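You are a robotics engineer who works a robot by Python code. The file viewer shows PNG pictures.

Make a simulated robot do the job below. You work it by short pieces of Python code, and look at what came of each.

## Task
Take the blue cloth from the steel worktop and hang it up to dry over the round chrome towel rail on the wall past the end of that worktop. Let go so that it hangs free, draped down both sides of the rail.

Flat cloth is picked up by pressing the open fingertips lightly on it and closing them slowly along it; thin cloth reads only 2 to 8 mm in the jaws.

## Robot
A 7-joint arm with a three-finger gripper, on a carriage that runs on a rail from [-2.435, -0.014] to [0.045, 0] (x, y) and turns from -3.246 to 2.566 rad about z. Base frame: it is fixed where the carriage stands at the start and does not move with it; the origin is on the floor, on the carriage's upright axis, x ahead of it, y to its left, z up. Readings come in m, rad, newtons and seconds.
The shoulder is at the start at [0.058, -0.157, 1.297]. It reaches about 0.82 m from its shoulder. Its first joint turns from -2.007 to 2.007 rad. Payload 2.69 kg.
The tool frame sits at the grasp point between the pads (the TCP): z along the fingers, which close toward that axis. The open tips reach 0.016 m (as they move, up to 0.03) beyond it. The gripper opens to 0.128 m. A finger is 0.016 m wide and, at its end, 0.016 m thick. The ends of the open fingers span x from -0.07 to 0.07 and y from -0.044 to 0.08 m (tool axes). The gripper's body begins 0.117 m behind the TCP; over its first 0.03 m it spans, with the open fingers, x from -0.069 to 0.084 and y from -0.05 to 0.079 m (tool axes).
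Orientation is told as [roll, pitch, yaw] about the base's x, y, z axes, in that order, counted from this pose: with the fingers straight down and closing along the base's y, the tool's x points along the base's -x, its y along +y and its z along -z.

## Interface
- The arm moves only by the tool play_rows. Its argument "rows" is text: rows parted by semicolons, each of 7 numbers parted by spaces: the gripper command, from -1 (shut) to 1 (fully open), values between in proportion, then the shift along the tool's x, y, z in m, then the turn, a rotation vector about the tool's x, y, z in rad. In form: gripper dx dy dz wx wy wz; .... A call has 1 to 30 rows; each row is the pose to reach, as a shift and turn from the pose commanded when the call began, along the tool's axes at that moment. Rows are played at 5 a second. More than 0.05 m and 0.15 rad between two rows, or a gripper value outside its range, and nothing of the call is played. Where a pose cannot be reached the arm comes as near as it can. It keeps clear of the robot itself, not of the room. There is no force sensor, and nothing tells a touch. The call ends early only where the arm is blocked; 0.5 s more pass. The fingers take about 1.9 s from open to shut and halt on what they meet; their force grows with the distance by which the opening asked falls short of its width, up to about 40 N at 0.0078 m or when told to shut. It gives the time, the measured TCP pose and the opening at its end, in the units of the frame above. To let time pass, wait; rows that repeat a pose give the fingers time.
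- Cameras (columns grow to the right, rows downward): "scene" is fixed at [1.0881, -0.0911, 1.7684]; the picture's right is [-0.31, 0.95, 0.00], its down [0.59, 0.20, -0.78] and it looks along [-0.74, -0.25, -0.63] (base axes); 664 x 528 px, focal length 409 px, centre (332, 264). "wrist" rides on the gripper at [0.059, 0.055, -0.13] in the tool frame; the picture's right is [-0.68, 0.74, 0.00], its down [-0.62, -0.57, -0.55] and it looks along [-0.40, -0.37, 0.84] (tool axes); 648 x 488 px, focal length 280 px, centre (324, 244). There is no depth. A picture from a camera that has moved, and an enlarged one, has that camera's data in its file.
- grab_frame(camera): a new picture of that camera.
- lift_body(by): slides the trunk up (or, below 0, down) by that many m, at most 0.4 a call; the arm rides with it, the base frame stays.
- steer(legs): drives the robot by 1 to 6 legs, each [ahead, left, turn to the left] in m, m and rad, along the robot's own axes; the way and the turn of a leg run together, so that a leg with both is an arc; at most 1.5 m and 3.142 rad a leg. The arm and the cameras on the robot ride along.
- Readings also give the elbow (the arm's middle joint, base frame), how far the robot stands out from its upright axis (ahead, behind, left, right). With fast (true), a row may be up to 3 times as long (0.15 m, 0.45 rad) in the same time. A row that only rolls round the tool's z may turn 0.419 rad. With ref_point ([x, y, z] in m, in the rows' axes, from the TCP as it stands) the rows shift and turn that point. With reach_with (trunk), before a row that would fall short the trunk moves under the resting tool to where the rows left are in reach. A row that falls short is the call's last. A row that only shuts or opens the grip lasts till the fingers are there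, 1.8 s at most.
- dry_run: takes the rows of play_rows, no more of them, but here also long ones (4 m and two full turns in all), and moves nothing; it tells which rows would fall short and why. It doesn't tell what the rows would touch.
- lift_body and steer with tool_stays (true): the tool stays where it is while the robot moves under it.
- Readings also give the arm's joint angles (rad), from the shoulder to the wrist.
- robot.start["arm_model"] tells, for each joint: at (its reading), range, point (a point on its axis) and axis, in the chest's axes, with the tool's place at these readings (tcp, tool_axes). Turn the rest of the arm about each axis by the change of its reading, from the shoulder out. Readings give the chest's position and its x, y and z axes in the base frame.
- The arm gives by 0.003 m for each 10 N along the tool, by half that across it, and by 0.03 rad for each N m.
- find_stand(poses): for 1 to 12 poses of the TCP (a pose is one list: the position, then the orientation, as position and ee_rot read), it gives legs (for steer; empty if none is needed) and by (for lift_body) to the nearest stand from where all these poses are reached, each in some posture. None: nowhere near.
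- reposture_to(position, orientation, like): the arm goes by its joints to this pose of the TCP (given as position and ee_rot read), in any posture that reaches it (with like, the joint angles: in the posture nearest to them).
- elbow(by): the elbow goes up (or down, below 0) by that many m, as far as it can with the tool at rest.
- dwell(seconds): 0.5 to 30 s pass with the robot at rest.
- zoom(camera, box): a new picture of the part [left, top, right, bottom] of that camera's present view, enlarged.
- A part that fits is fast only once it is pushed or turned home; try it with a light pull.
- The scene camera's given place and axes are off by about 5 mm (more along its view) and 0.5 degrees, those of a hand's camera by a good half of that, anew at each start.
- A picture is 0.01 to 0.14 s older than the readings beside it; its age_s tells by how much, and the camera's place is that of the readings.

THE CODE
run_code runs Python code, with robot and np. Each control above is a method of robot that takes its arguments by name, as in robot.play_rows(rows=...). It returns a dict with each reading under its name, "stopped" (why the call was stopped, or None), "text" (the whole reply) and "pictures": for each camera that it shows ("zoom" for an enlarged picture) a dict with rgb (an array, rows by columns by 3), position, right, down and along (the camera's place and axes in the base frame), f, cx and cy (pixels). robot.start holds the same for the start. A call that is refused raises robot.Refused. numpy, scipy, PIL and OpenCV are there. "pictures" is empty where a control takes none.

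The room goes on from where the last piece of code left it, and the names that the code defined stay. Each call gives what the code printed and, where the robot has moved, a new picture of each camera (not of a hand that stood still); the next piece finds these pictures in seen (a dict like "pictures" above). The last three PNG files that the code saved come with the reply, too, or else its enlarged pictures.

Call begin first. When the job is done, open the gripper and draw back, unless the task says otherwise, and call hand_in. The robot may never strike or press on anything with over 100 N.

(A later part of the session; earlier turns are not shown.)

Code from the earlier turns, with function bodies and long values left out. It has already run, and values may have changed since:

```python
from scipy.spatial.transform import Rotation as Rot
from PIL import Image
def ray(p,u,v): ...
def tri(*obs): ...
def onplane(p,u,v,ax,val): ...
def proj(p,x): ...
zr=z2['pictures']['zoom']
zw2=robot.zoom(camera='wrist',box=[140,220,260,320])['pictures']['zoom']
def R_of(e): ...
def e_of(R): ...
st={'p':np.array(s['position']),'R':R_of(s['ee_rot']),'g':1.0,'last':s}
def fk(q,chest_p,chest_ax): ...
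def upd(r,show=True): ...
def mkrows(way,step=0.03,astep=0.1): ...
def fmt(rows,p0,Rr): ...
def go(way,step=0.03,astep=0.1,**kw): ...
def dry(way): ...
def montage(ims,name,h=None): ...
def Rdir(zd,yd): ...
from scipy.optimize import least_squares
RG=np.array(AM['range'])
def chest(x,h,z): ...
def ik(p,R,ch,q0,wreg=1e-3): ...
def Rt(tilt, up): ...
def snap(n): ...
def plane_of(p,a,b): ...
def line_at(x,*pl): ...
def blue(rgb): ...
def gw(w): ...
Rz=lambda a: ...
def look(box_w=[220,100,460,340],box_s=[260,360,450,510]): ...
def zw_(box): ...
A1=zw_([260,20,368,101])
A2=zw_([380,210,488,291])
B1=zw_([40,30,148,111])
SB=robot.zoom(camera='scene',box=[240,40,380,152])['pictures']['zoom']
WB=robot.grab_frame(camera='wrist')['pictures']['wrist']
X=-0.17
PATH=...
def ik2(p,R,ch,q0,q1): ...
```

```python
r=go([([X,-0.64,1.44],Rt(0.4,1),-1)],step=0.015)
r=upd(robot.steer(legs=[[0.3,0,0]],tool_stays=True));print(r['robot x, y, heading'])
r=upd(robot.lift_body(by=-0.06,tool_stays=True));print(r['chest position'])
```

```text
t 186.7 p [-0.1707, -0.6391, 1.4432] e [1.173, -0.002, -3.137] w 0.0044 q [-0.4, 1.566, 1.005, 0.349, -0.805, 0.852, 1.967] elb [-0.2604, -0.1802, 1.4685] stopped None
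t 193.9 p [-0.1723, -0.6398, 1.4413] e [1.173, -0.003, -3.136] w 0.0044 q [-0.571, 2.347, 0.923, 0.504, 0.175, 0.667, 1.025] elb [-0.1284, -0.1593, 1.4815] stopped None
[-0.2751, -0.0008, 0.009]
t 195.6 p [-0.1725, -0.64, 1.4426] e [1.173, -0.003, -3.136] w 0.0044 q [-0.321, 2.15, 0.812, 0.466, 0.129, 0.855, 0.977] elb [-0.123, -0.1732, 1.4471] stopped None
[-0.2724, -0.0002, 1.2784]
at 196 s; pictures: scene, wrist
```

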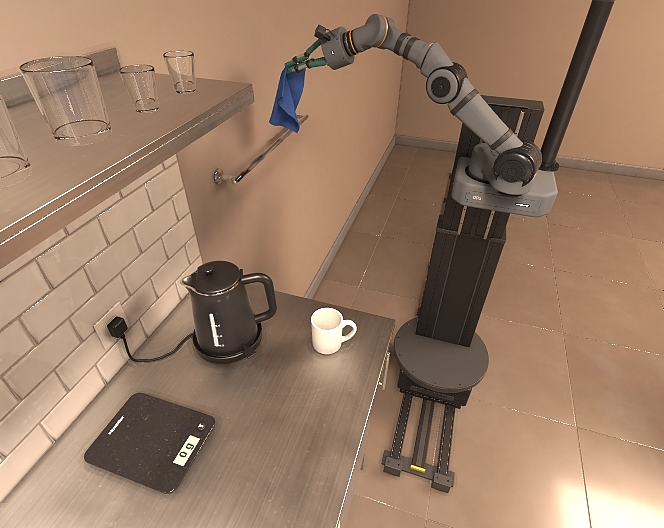

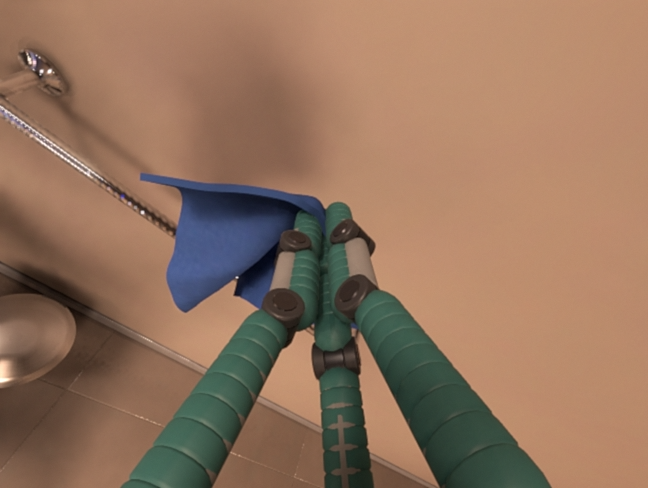

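```python
r=upd(robot.elbow(by=0.09))
r=upd(robot.steer(legs=[[0.27,0,0],[0,0,-0.5]],tool_stays=True));print(r['robot x, y, heading'],r['chest position'],r['stands out'])
```

```text
t 198.4 p [-0.1728, -0.6395, 1.4426] e [1.173, -0.003, -3.136] w 0.0044 q [0.213, 1.684, 0.353, 1.3, 0.62, 0.515, 0.609] elb [-0.0981, -0.1593, 1.5348] stopped None
t 208.7 p [-0.1745, -0.6385, 1.4421] e [1.172, -0.004, -3.139] w 0.0044 q [0.387, 1.644, 0.496, 1.063, 0.761, 1.19, -0.051] elb [0.0136, -0.2463, 1.5114] stopped None
[-0.0034, -0.0015, -0.492] [-0.0, -0.0004, 1.2773] [0.286, 2.378, 0.229, 1.376]
at 209 s; pictures: scene, wrist
```

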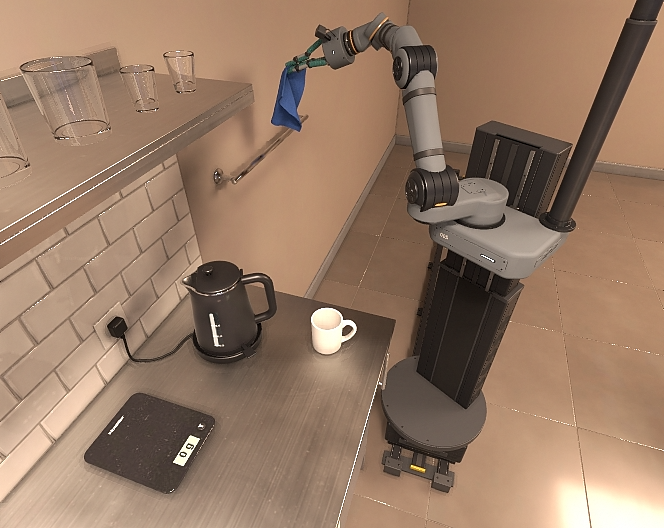

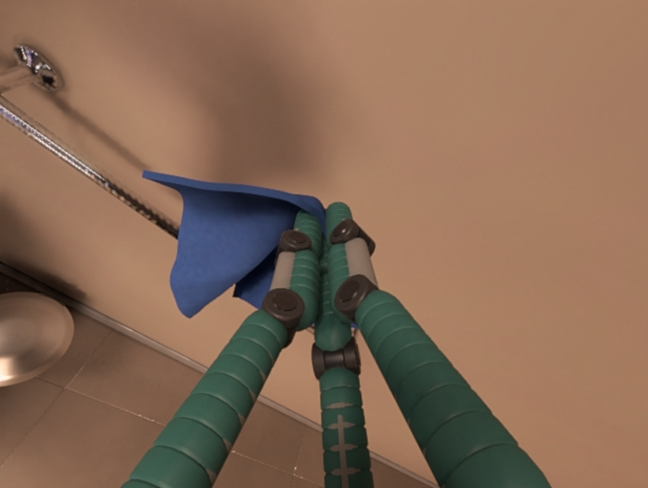

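```python
dry([(p,Rt(t,1),-1) for p,t in PATH[1:]])
r=go([([X,-0.70,1.42],Rt(0.4,1),-1),([X,-0.748,1.42],Rt(0.4,1),-1)],step=0.01)
BS=[205,70,325,166]
a2,b2=look([0,0,648,488],BS);Image.fromarray(b2['rgb']).save('m1.png')
```

```text
every row is in reach
t 212.7 p [-0.1714, -0.7482, 1.4207] e [1.172, -0.003, -3.14] w 0.0044 q [0.593, 1.225, 0.677, 0.831, 0.698, 1.002, 0.199] elb [-0.0132, -0.3212, 1.4782] stopped None
at 213 s; pictures: scene, wrist, m1.png
```

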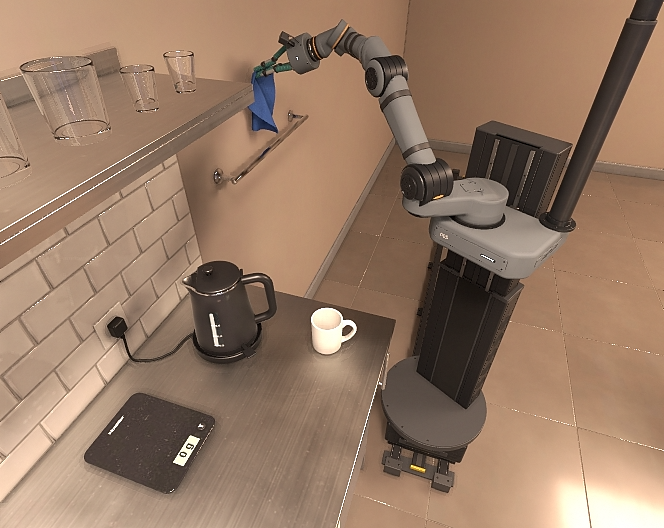

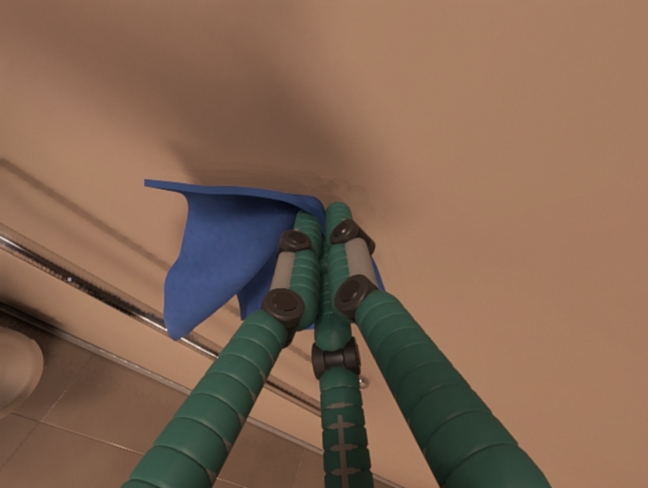

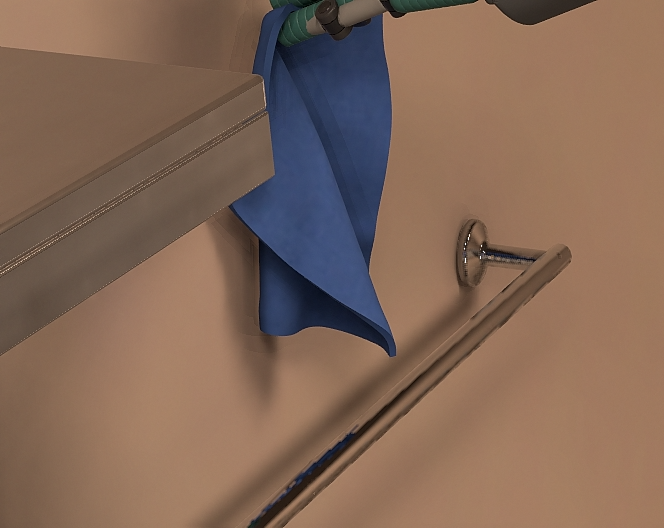

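```python
def fixS(p):   # scene camera corrected by the offset seen at the fingertip
    q=dict(p);q['position']=p['position']+np.array([0.002,-0.004,-0.012]);return q
W=seen['wrist'];b=fixS(b2)
print('corner',tri((b,393,356),(W,176,339)))
print('spine',onplane(b,262,331,1,-0.799))
print('rail check',onplane(b,565,254,1,-0.731),onplane(b,275,510,1,-0.731), onplane(b,468,252,1,-0.801))
def onsph(p,u,v,c,r):
    o,d=ray(p,u,v);bq=d@(o-c);disc=bq*bq-((o-c)@(o-c)-r*r)
    return o+d*(-bq+np.sqrt(max(disc,0)))
tip=st['p']+st['R'][:,2]*0.027
print('other corner',onsph(W,242,322,tip,0.195),onsph(W,176,339,tip,0.205))
print('rail in wrist',onplane(W,0,238,2,1.172),onplane(W,215,352,2,1.172),onplane(W,318,407,2,1.172))
```

```text
corner (array([-0.1787, -0.7165,  1.2122]), [0.0049959319818566215, 0.004995931981856847])
spine [-0.1523 -0.799   1.2283]
rail check [-0.5027 -0.731   1.1702] [-0.0214 -0.731   1.1747] [-0.4807 -0.801   1.1713]
other corner [-0.2283 -0.7553  1.2242] [-0.1802 -0.7115  1.2142]
rail in wrist [-0.0176 -0.7243  1.172 ] [-0.2365 -0.7276  1.172 ] [-0.4136 -0.7298  1.172 ]
at 213 s; pictures: none, as the robot has not moved
```

```python
r=go([([-0.23,-0.756,1.415],Rz(0.3)@Rt(0.4,1),-1)],step=0.008,astep=0.04)
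BS=[215,75,325,163]
a2,b2=look([0,0,648,488],BS);Image.fromarray(b2['rgb']).save('m1.png')
```

```text
t 217.7 p [-0.231, -0.756, 1.4162] e [1.171, -0.001, -2.841] w 0.0044 q [1.311, 0.545, 0.878, 0.443, 0.609, 1.468, 0.017] elb [-0.1568, -0.3532, 1.4324] stopped None
at 218 s; pictures: scene, wrist, m1.png
```

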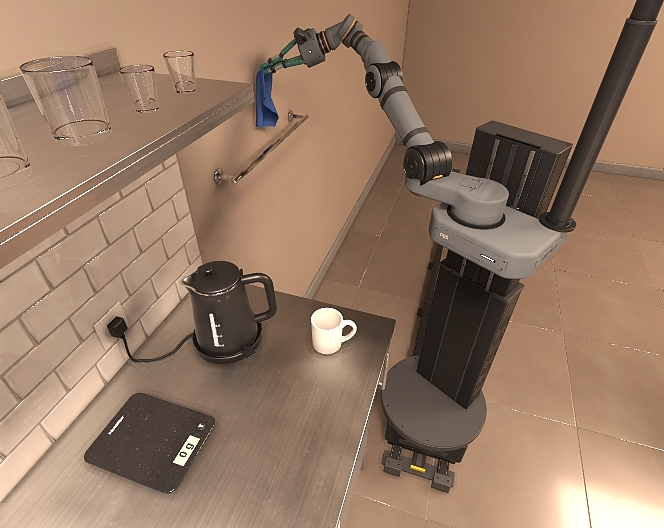

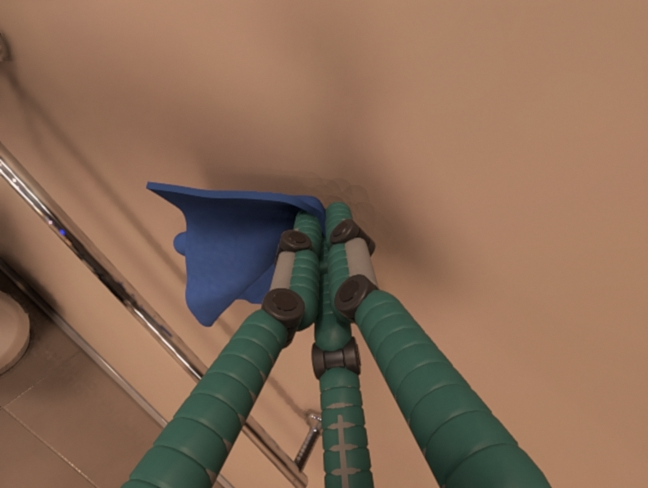

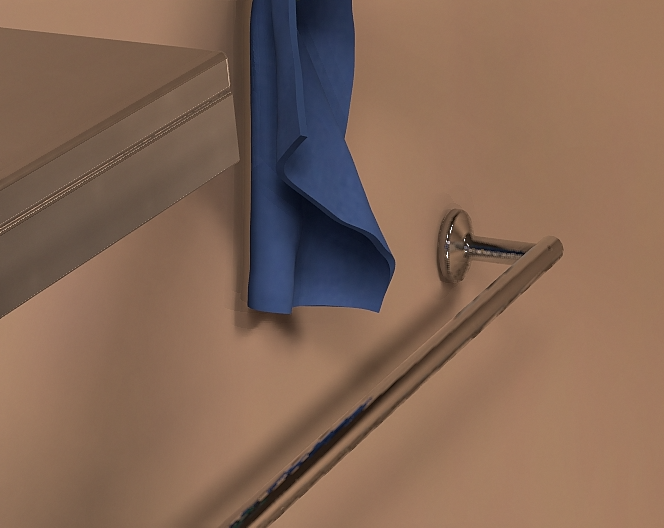

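```python
W=seen['wrist'];b=fixS(b2)
print('corner',tri((b,379,313),(W,208,327)),'bulge',tri((b,395,265),(W,187,300)),'top corner',tri((b,303,137),(W,149,184)))
r=go([([-0.232,-0.756,1.35],None,-1)],step=0.008)
BS=[215,85,325,173]
a2,b2=look([0,0,648,488],BS);Image.fromarray(b2['rgb']).save('m1.png')
```

```text
corner (array([-0.2647, -0.7551,  1.2047]), [0.00028182109169373623, 0.0002818210916940028]) bulge (array([-0.2268, -0.7319,  1.2517]), [0.008131840918925945, 0.008131840918925975]) top corner (array([-0.1486, -0.7341,  1.3439]), [0.0007220885187219425, 0.0007220885187219301])
t 222.6 p [-0.2329, -0.7561, 1.3501] e [1.171, 0.0, -2.841] w 0.0044 q [1.073, 0.843, 0.953, 0.581, 0.721, 1.408, -0.192] elb [-0.1389, -0.3552, 1.4156] stopped None
at 223 s; pictures: scene, wrist, m1.png
```

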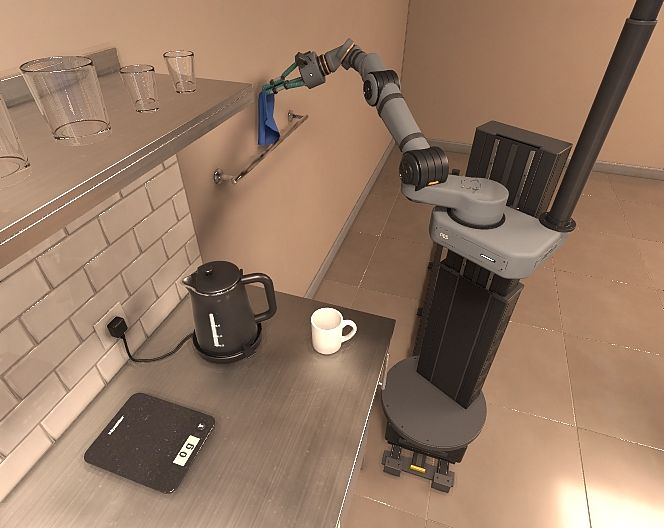

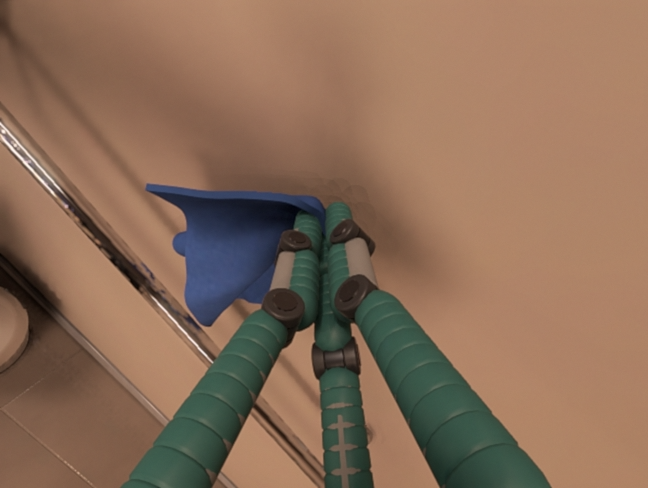

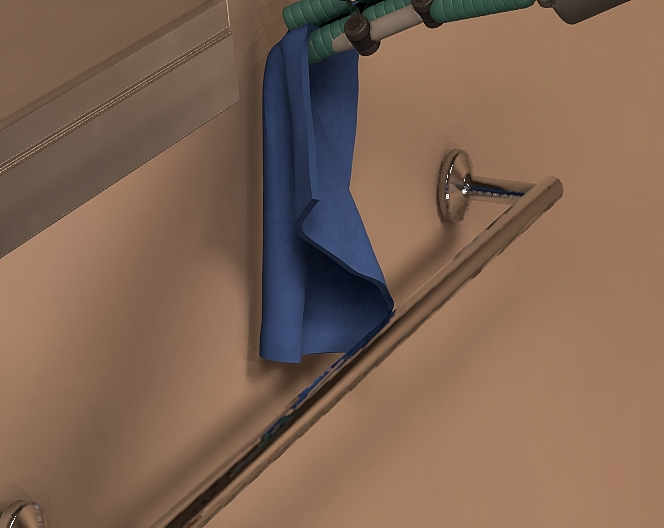

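```python
r=go([([-0.232,-0.754,1.31],Rz(0.25)@Rt(0.4,1),-1),([-0.232,-0.745,1.275],Rz(0.1)@Rt(0.4,1),-1)],step=0.008,astep=0.04)
BS=[220,95,330,183]
a2,b2=look([0,0,648,488],BS);Image.fromarray(b2['rgb']).save('m1.png')
```

```text
t 225.8 p [-0.2312, -0.7444, 1.2751] e [1.171, 0.001, -3.042] w 0.0044 q [0.613, 1.337, 1.002, 0.778, 0.927, 1.105, -0.269] elb [-0.0783, -0.3333, 1.3993] stopped None
at 226 s; pictures: scene, wrist, m1.png
```

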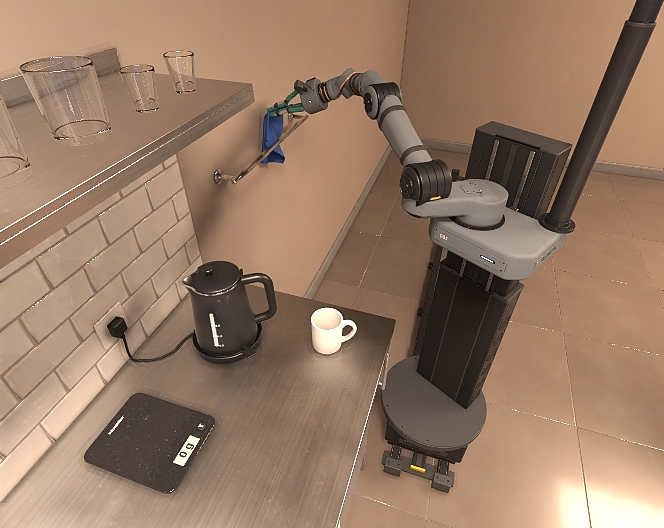

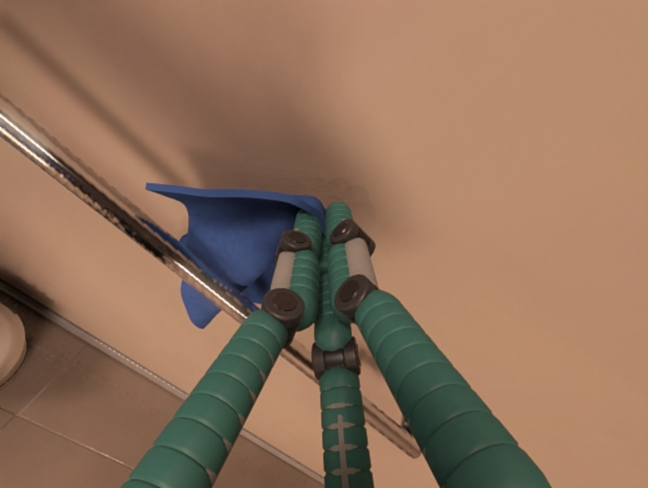

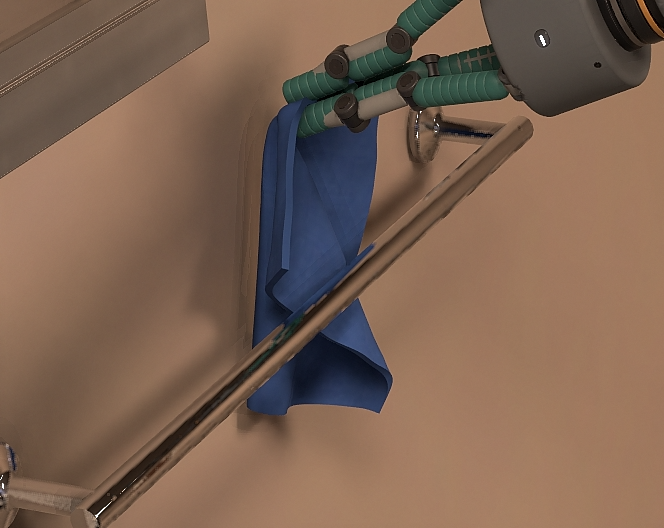

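```python
r=go([([-0.234,-0.70,1.268],Rt(0.35,1),-1),([-0.238,-0.665,1.245],Rt(0.3,1),-1)],step=0.008,astep=0.04)
BS=[230,100,330,180]
a1,b1=look([0,0,648,488],BS)
r=go([([-0.24,-0.64,1.21],Rt(0.2,1),-1)],step=0.008,astep=0.04)
a2,b2=look([0,0,648,488],BS)
montage([b1['rgb'],b2['rgb']],'m1.png');montage([a1['rgb'],a2['rgb']],'m2.png')
```

```text
t 229.6 p [-0.24, -0.6664, 1.2443] e [1.266, -0.002, 3.137] w 0.0044 q [0.194, 1.873, 1.035, 0.946, 1.199, 1.082, -0.585] elb [-0.0482, -0.2747, 1.3918] stopped None
t 232.0 p [-0.242, -0.6405, 1.2096] e [1.368, -0.002, 3.137] w 0.0044 q [0.061, 2.049, 1.162, 0.946, 1.351, 1.178, -0.836] elb [-0.0531, -0.2557, 1.3555] stopped None
at 232 s; pictures: scene, wrist, m1.png, m2.png
```

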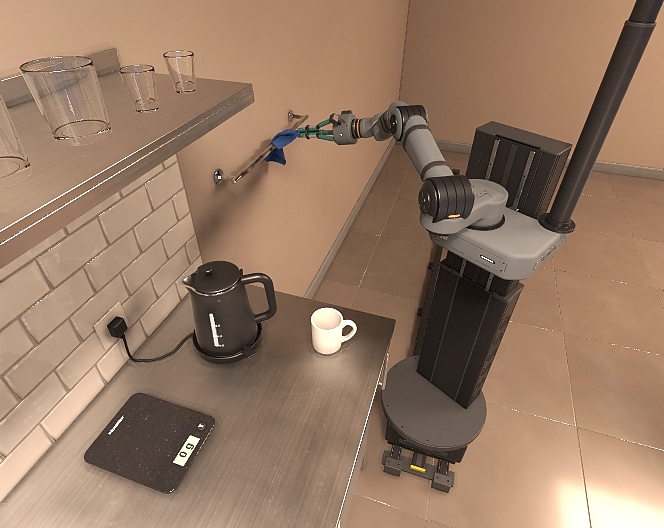

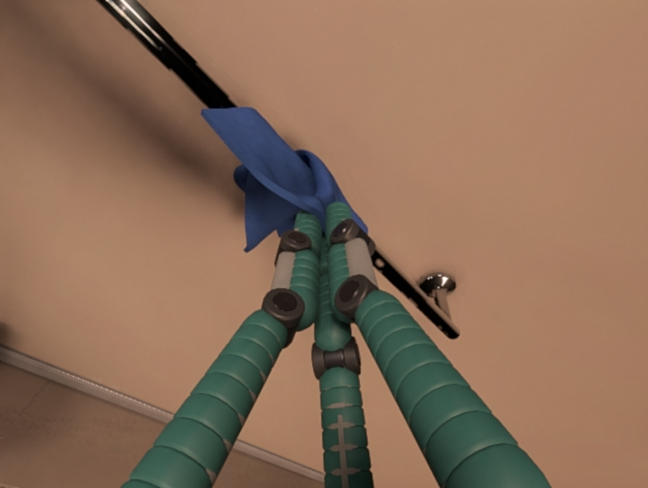

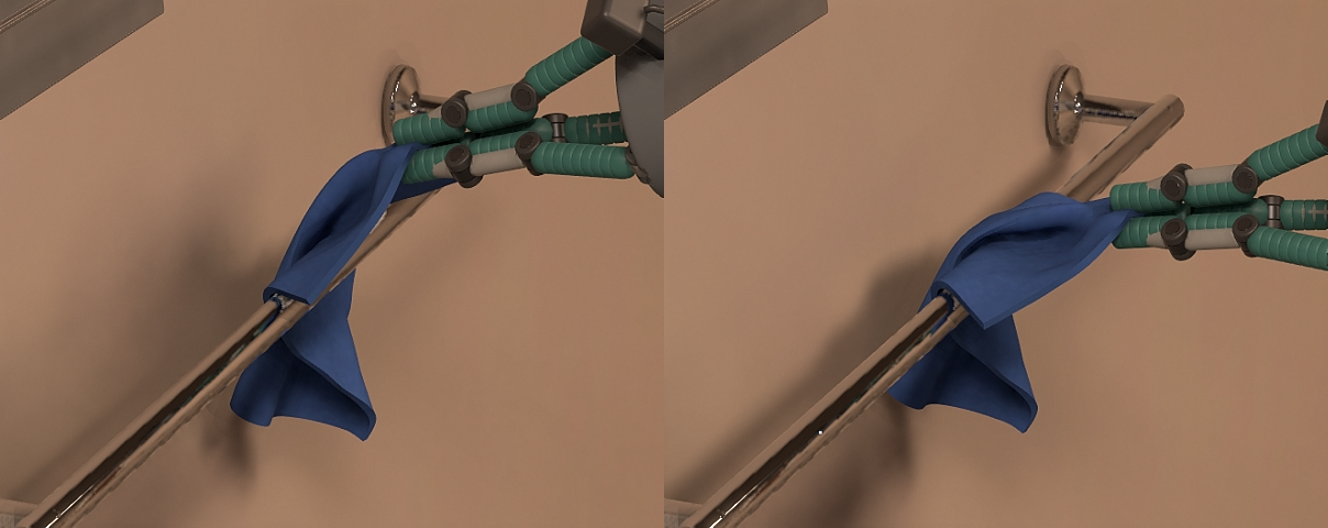

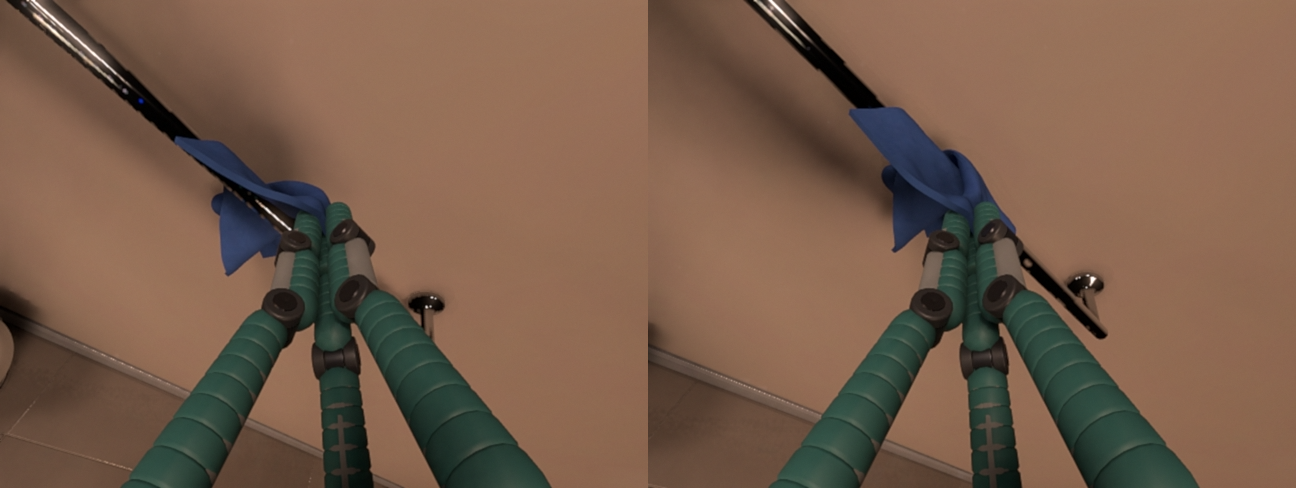

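```python
r=go([([-0.245,-0.618,1.175],Rt(0.1,1),-1)],step=0.006,astep=0.03)
a1,b1=look([150,60,430,270],BS)
r=go([([-0.25,-0.622,1.135],Rt(0.05,1),-1)],step=0.006,astep=0.03)
a2,b2=look([150,60,430,270],BS)
montage([b1['rgb'],b2['rgb']],'m1.png');montage([a1['rgb'],a2['rgb']],'m2.png')
```

```text
t 233.9 p [-0.2454, -0.6183, 1.1753] e [1.473, 0.001, 3.138] w 0.0044 q [-0.017, 2.162, 1.356, 0.84, 1.433, 1.304, -1.018] elb [-0.0616, -0.2363, 1.3113] stopped None
t 236.1 p [-0.2505, -0.6222, 1.1334] e [1.516, -0.001, 3.141] w 0.0044 q [0.068, 2.091, 1.503, 0.747, 1.461, 1.372, -1.112] elb [-0.0706, -0.2477, 1.2678] stopped None
at 236 s; pictures: scene, wrist, m1.png, m2.png
```

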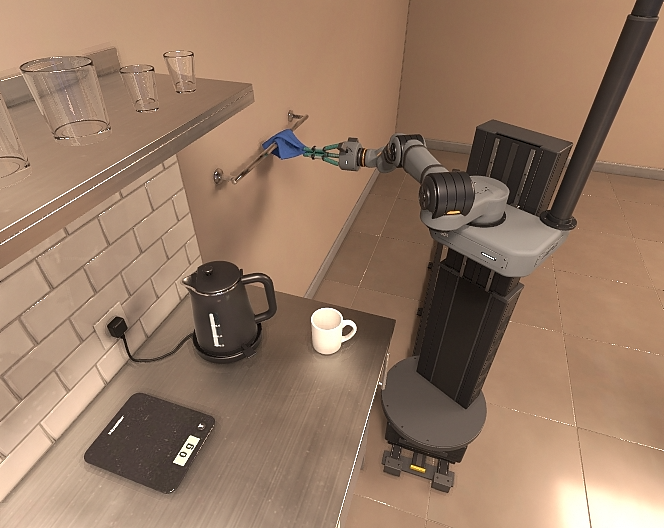

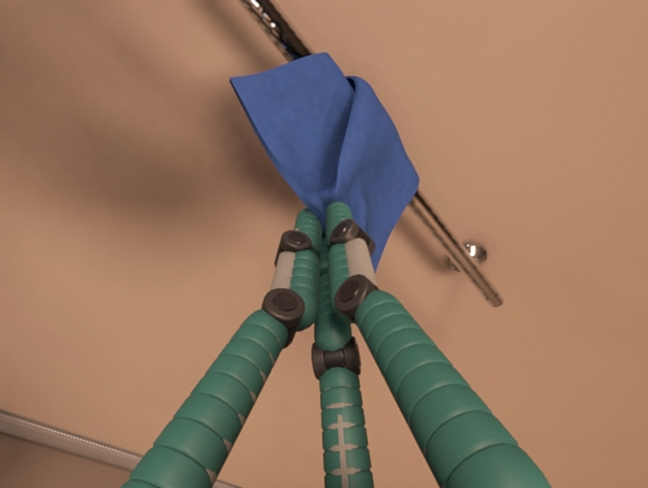

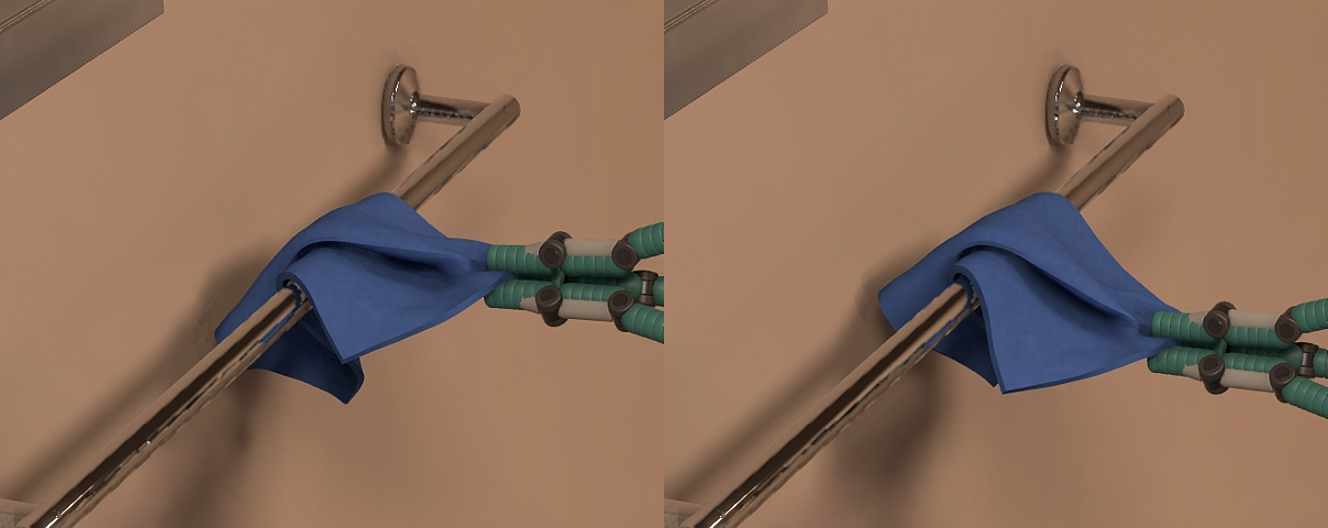

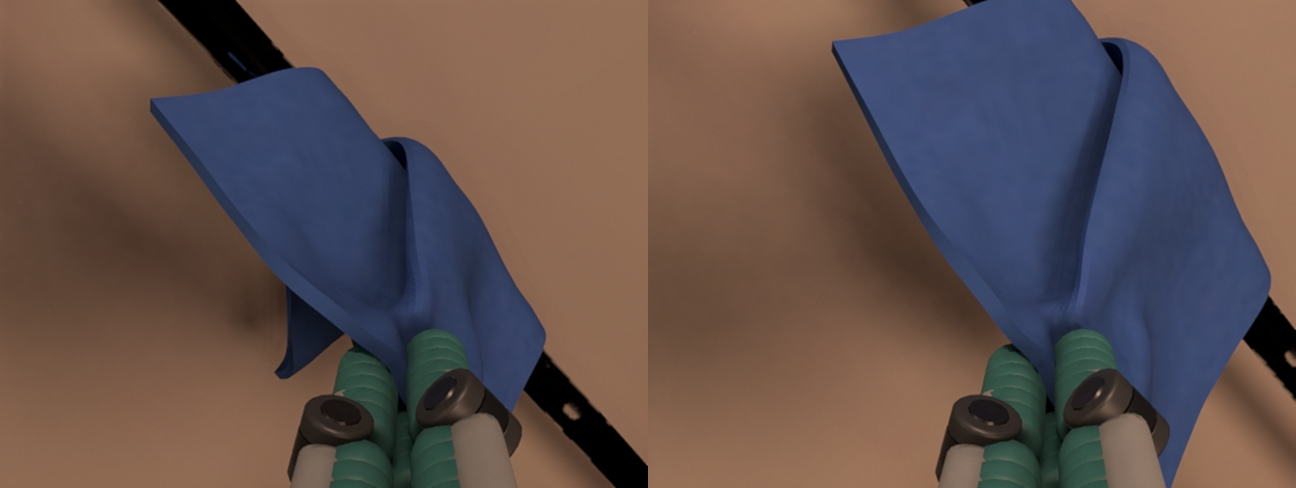

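```python
W=seen['wrist'];b=fixS(b2)
c1=tri((b,338,392),(a2,185,44));e1=tri((b,303,254),(W,327,54));e2=tri((b,388,193),(a2,620,272));pl=tri((b,325,240),(a2,470,40))
print('corner+x',c1,'\nedge+x at rail',e1,'\nedge-x at rail',e2,'\npleat at rail',pl)
print('front length +x side',np.linalg.norm(c1[0]-e1[0]))
tip=st['p']+st['R'][:,2]*0.009
print('grip edge point',tip,'to corner',np.linalg.norm(c1[0]-tip))
print('pleat end',onplane(b,215,298,1,-0.799),onplane(b,215,298,0,pl[0][0]))
print('rail by wrist',onplane(W,254,0,1,-0.731),onplane(W,497,302,1,-0.731))
```

```text
corner+x (array([-0.1563, -0.7004,  1.1322]), [0.0003340639418566609, 0.00033406394185683797]) 
edge+x at rail (array([-0.1898, -0.7313,  1.1889]), [0.003782899227647796, 0.0037828992276474635]) 
edge-x at rail (array([-0.3081, -0.7321,  1.1842]), [7.374816559602952e-05, 7.374816559567663e-05]) 
pleat at rail (array([-0.2115, -0.7278,  1.1915]), [0.0014058921477669677, 0.0014058921477669557])
front length +x side 0.07268728092706439
grip edge point [-0.25   -0.631   1.1346] to corner 0.11664427888054858
pleat end [-0.2124 -0.799   1.1505] [-0.2115 -0.7985  1.1509]
rail by wrist [-0.1353 -0.731   1.17  ] [-0.5002 -0.731   1.171 ]
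at 236 s; pictures: none, as the robot has not moved
```

```python
r=go([([-0.25,-0.636,1.118],Rt(0.08,1),-1,3),([-0.25,-0.651,1.109],Rt(0.1,1),-1,3)])
a1,b1=look([150,0,470,240],BS)
r=go([(None,None,gw(0.03),1),(None,None,gw(0.075),1),(None,None,None,1)])
a2,b2=look([150,0,470,240],BS)
montage([b1['rgb'],b2['rgb']],'m1.png');montage([a1['rgb'],a2['rgb']],'m2.png')
```

```text
t 238.1 p [-0.2492, -0.652, 1.1092] e [1.472, 0.003, -3.141] w 0.0044 q [0.178, 1.941, 1.543, 0.705, 1.477, 1.299, -1.075] elb [-0.0756, -0.2722, 1.2537] stopped None
t 240.2 p [-0.2491, -0.6519, 1.1092] e [1.472, 0.004, 3.14] w 0.0749 q [0.178, 1.941, 1.543, 0.705, 1.478, 1.297, -1.075] elb [-0.0756, -0.2722, 1.2537] stopped None
at 241 s; pictures: scene, wrist, m1.png, m2.png
```

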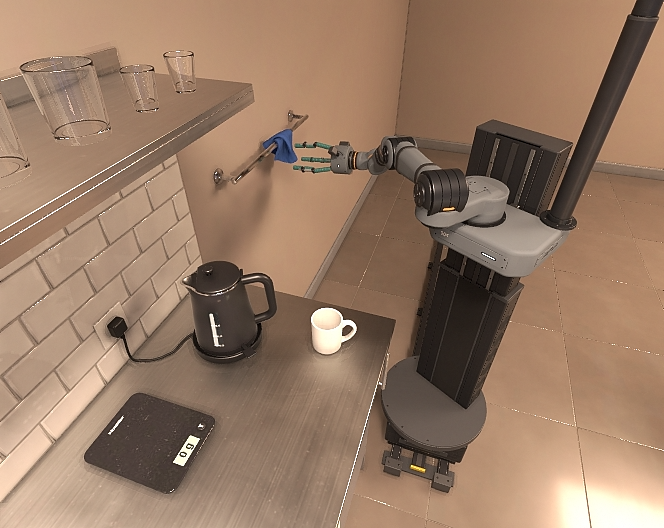

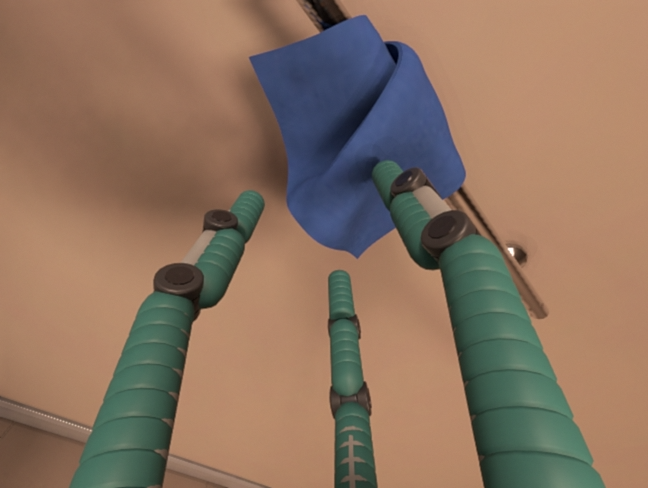

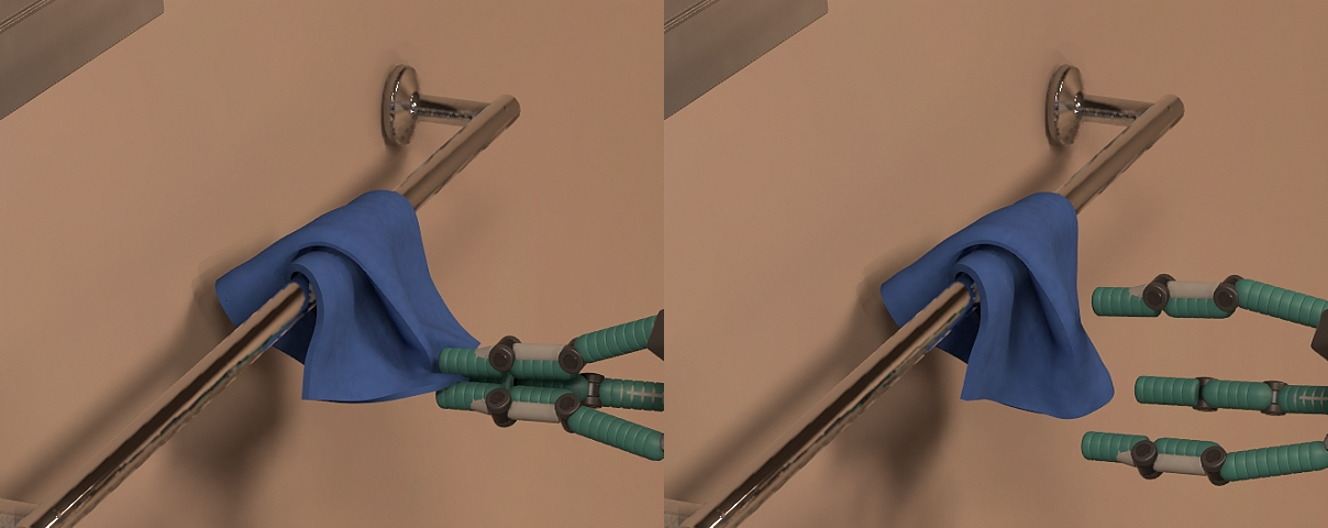

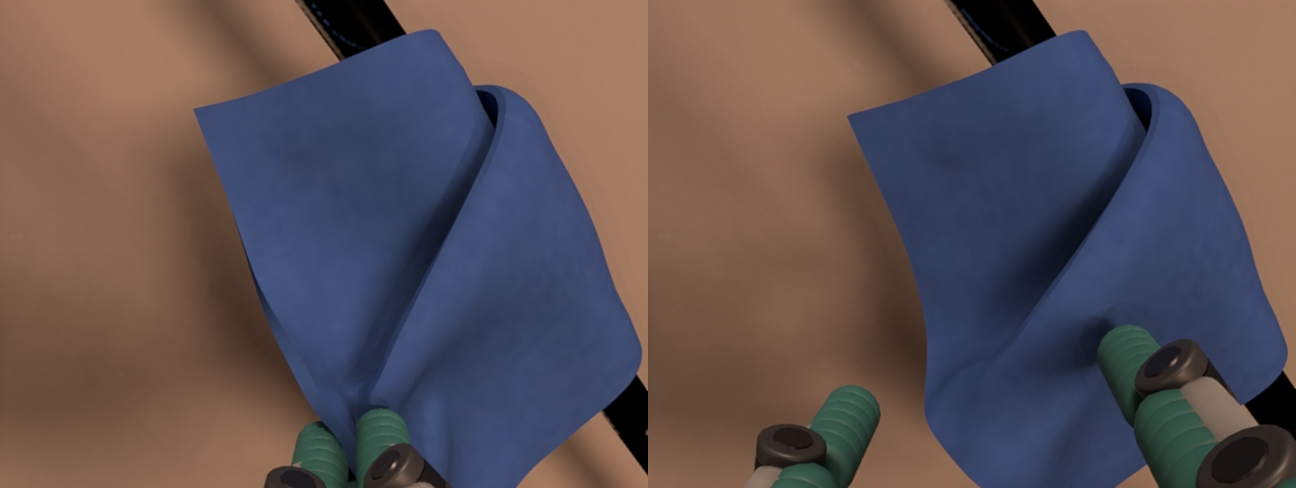

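```python
r=go([([-0.25,-0.59,1.105],Rt(0.1,1),None)],step=0.012)
way=[([-0.12,-0.58,1.10],Rz(-0.5)@Rt(0.1,1),gw(0.12)),([-0.05,-0.65,1.08],Rz(-0.9)@Rt(0.1,1),None)]
dry(way)
print(r['joint angles'],r['stands out'])
a2,b2=look([100,0,500,300],BS);montage([a2['rgb'],b2['rgb']],'m1.png')
```

```text
t 242.6 p [-0.2522, -0.5902, 1.1028] e [1.472, 0.004, 3.14] w 0.0749 q [0.035, 2.178, 1.522, 0.789, 1.401, 1.4, -1.159] elb [-0.0733, -0.2317, 1.2611] stopped None
would fall short: row 3, 4 (row 3: joint 5 at its end (1 is at the shoulder); short by 0.005 m and 0.017 rad; another posture of the arm reaches the last pose; with reach_with the robot looks for a place from which the rows are in reach)
[0.035, 2.178, 1.522, 0.789, 1.401, 1.4, -1.159] [0.294, 2.379, 0.229, 1.375]
at 243 s; pictures: scene, wrist, m1.png
```

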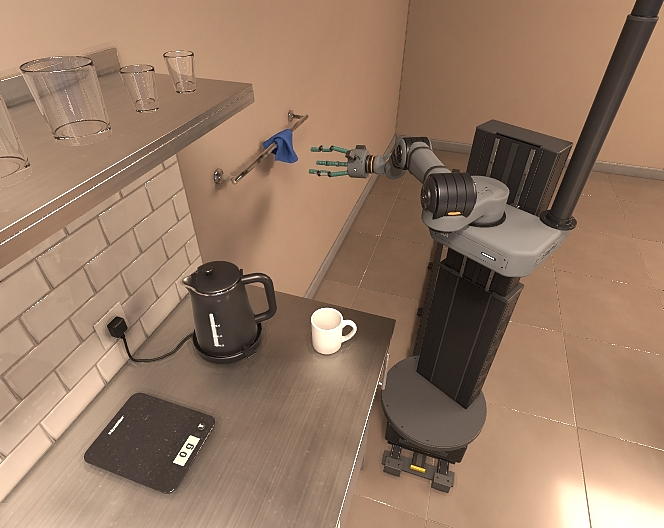

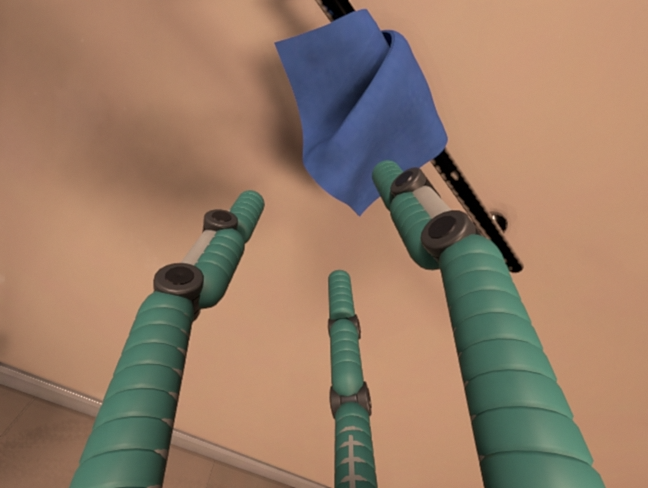

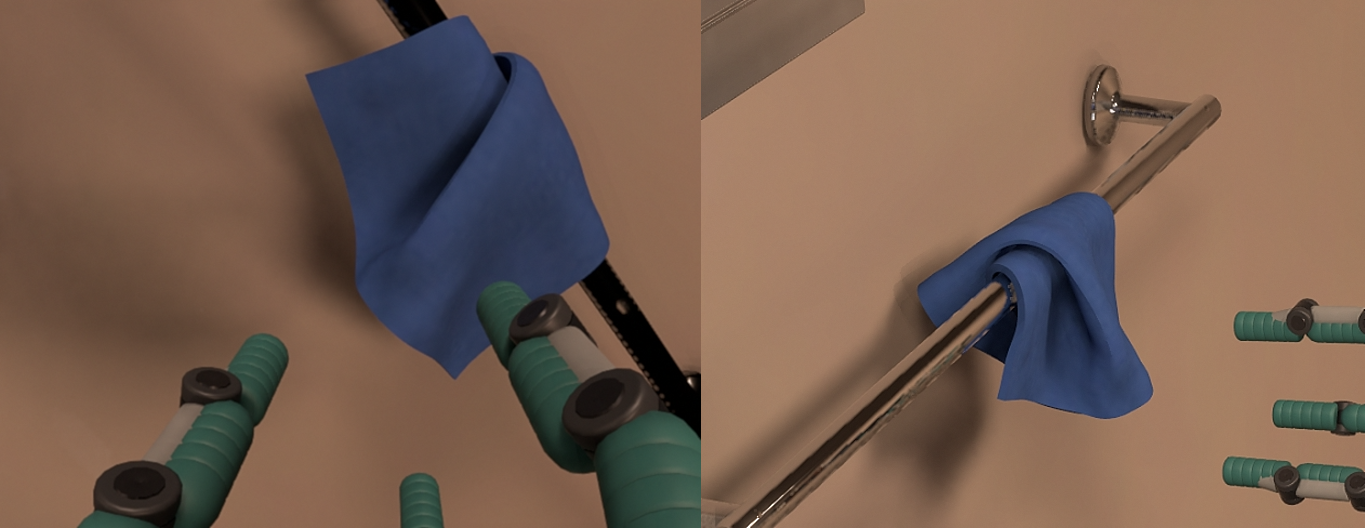

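```python
way=[([-0.18,-0.59,1.06],Rt(0.1,1),gw(0.12)),([-0.09,-0.66,1.04],Rz(-0.25)@Rt(0.1,1),None)]
d=dry(way)
if 'every row' in d['text']:
    r=go(way,step=0.02,astep=0.05)
    Wv=robot.grab_frame(camera='wrist')['pictures']['wrist'];c=proj(Wv,[-0.25,-0.74,1.13]);print(c)
    zv=zw_([int(c[0]-90),int(max(0,c[1]-68)),int(c[0]+90),int(max(0,c[1]-68)+136)]);Image.fromarray(zv['rgb']).save('m1.png')
```

```text
every row is in reach
t 245.3 p [-0.0926, -0.6594, 1.0396] e [1.467, -0.001, 2.891] w 0.1204 q [-0.229, 1.922, 1.475, 1.365, 2.351, 1.403, -1.857] elb [0.0366, -0.3055, 1.2816] stopped None
[502.9304 200.4977]
at 245 s; pictures: scene, wrist, m1.png
```

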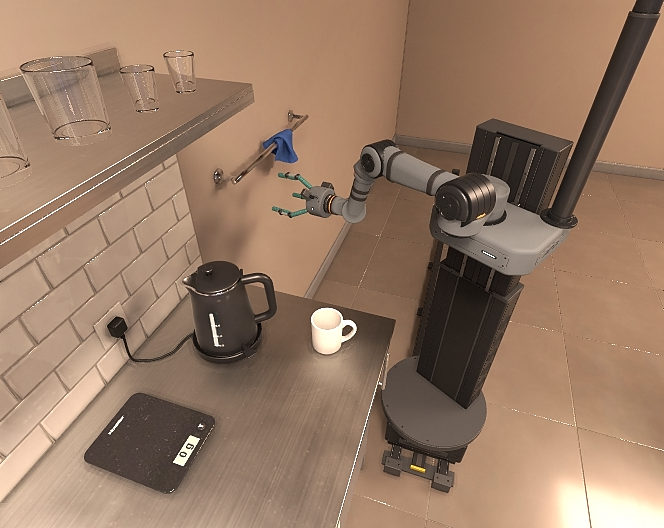

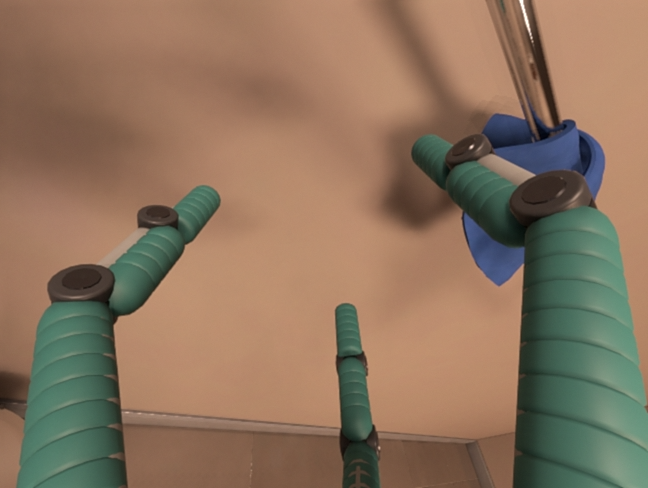

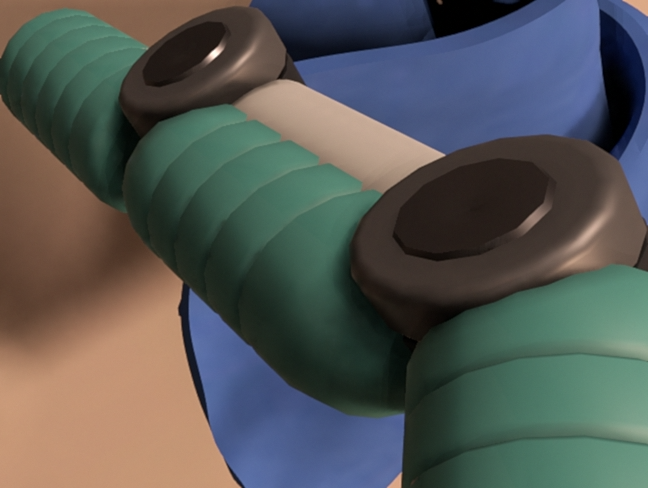

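```python
way=[(None,None,gw(0.02)),([-0.06,-0.69,0.99],Rz(-0.3)@Rt(0.05,1),None)]
d=dry(way)
if 'every row' in d['text']:
    r=go(way,step=0.02,astep=0.05)
    Wv=robot.grab_frame(camera='wrist')['pictures']['wrist'];c=proj(Wv,[-0.25,-0.74,1.13]);print(c)
    c[0]=min(c[0],648-100)
    zv=zw_([int(c[0]-100),int(max(0,c[1]-75)),int(c[0]+100),int(max(0,c[1]-75)+150)]);Image.fromarray(zv['rgb']).save('m1.png')
```

```text
every row is in reach
t 248.0 p [-0.0615, -0.6873, 0.9924] e [1.518, -0.003, 2.838] w 0.0192 q [-0.141, 1.698, 1.695, 1.148, 2.536, 1.452, -1.937] elb [0.0672, -0.3286, 1.2177] stopped None
[570.661  200.8355]
at 248 s; pictures: scene, wrist, m1.png
```

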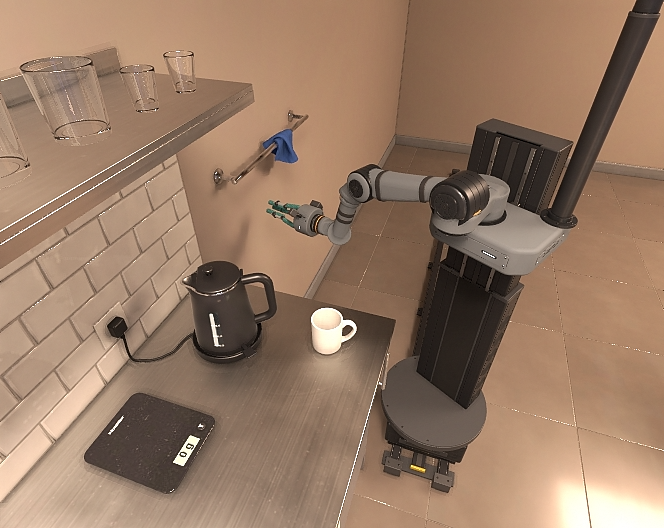

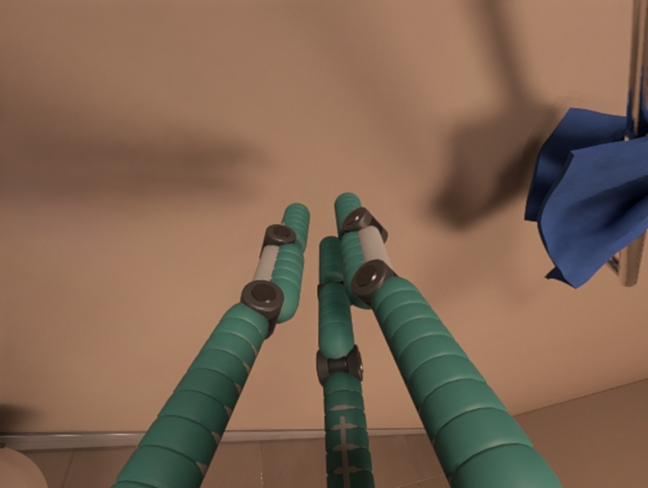

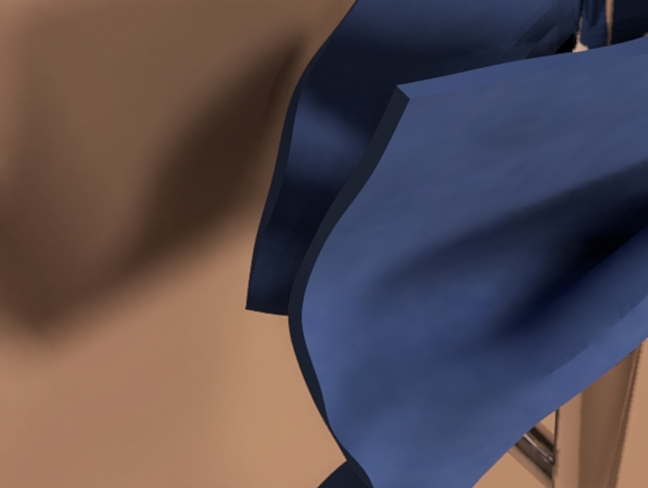

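```python
W1v=Wv
Z1=zw_([510,70,648,174]);S1=fixS(robot.zoom(camera='scene',box=[245,115,315,171])['pictures']['zoom'])
way=[([-0.16,-0.66,0.97],Rz(-0.1)@Rt(-0.2,1),None)]
d=dry(way)
if 'every row' in d['text']:
    r=go(way,step=0.02,astep=0.05)
    Wv=robot.grab_frame(camera='wrist')['pictures']['wrist'];c=proj(Wv,[-0.25,-0.74,1.13]);print(c)
    c[0]=min(c[0],648-120)
    zv=zw_([int(c[0]-120),int(max(0,c[1]-90)),int(c[0]+120),int(max(0,c[1]-90)+180)]);Image.fromarray(zv['rgb']).save('m1.png')
montage([Z1['rgb'],S1['rgb']],'m2.png')
```

```text
every row is in reach
t 249.9 p [-0.1597, -0.6591, 0.9691] e [1.771, -0.002, 3.043] w 0.0192 q [0.449, 1.503, 2.131, 0.55, 1.847, 1.728, -1.782] elb [-0.0299, -0.2974, 1.106] stopped None
[514.981  125.6215]
at 250 s; pictures: scene, wrist, m1.png, m2.png
```

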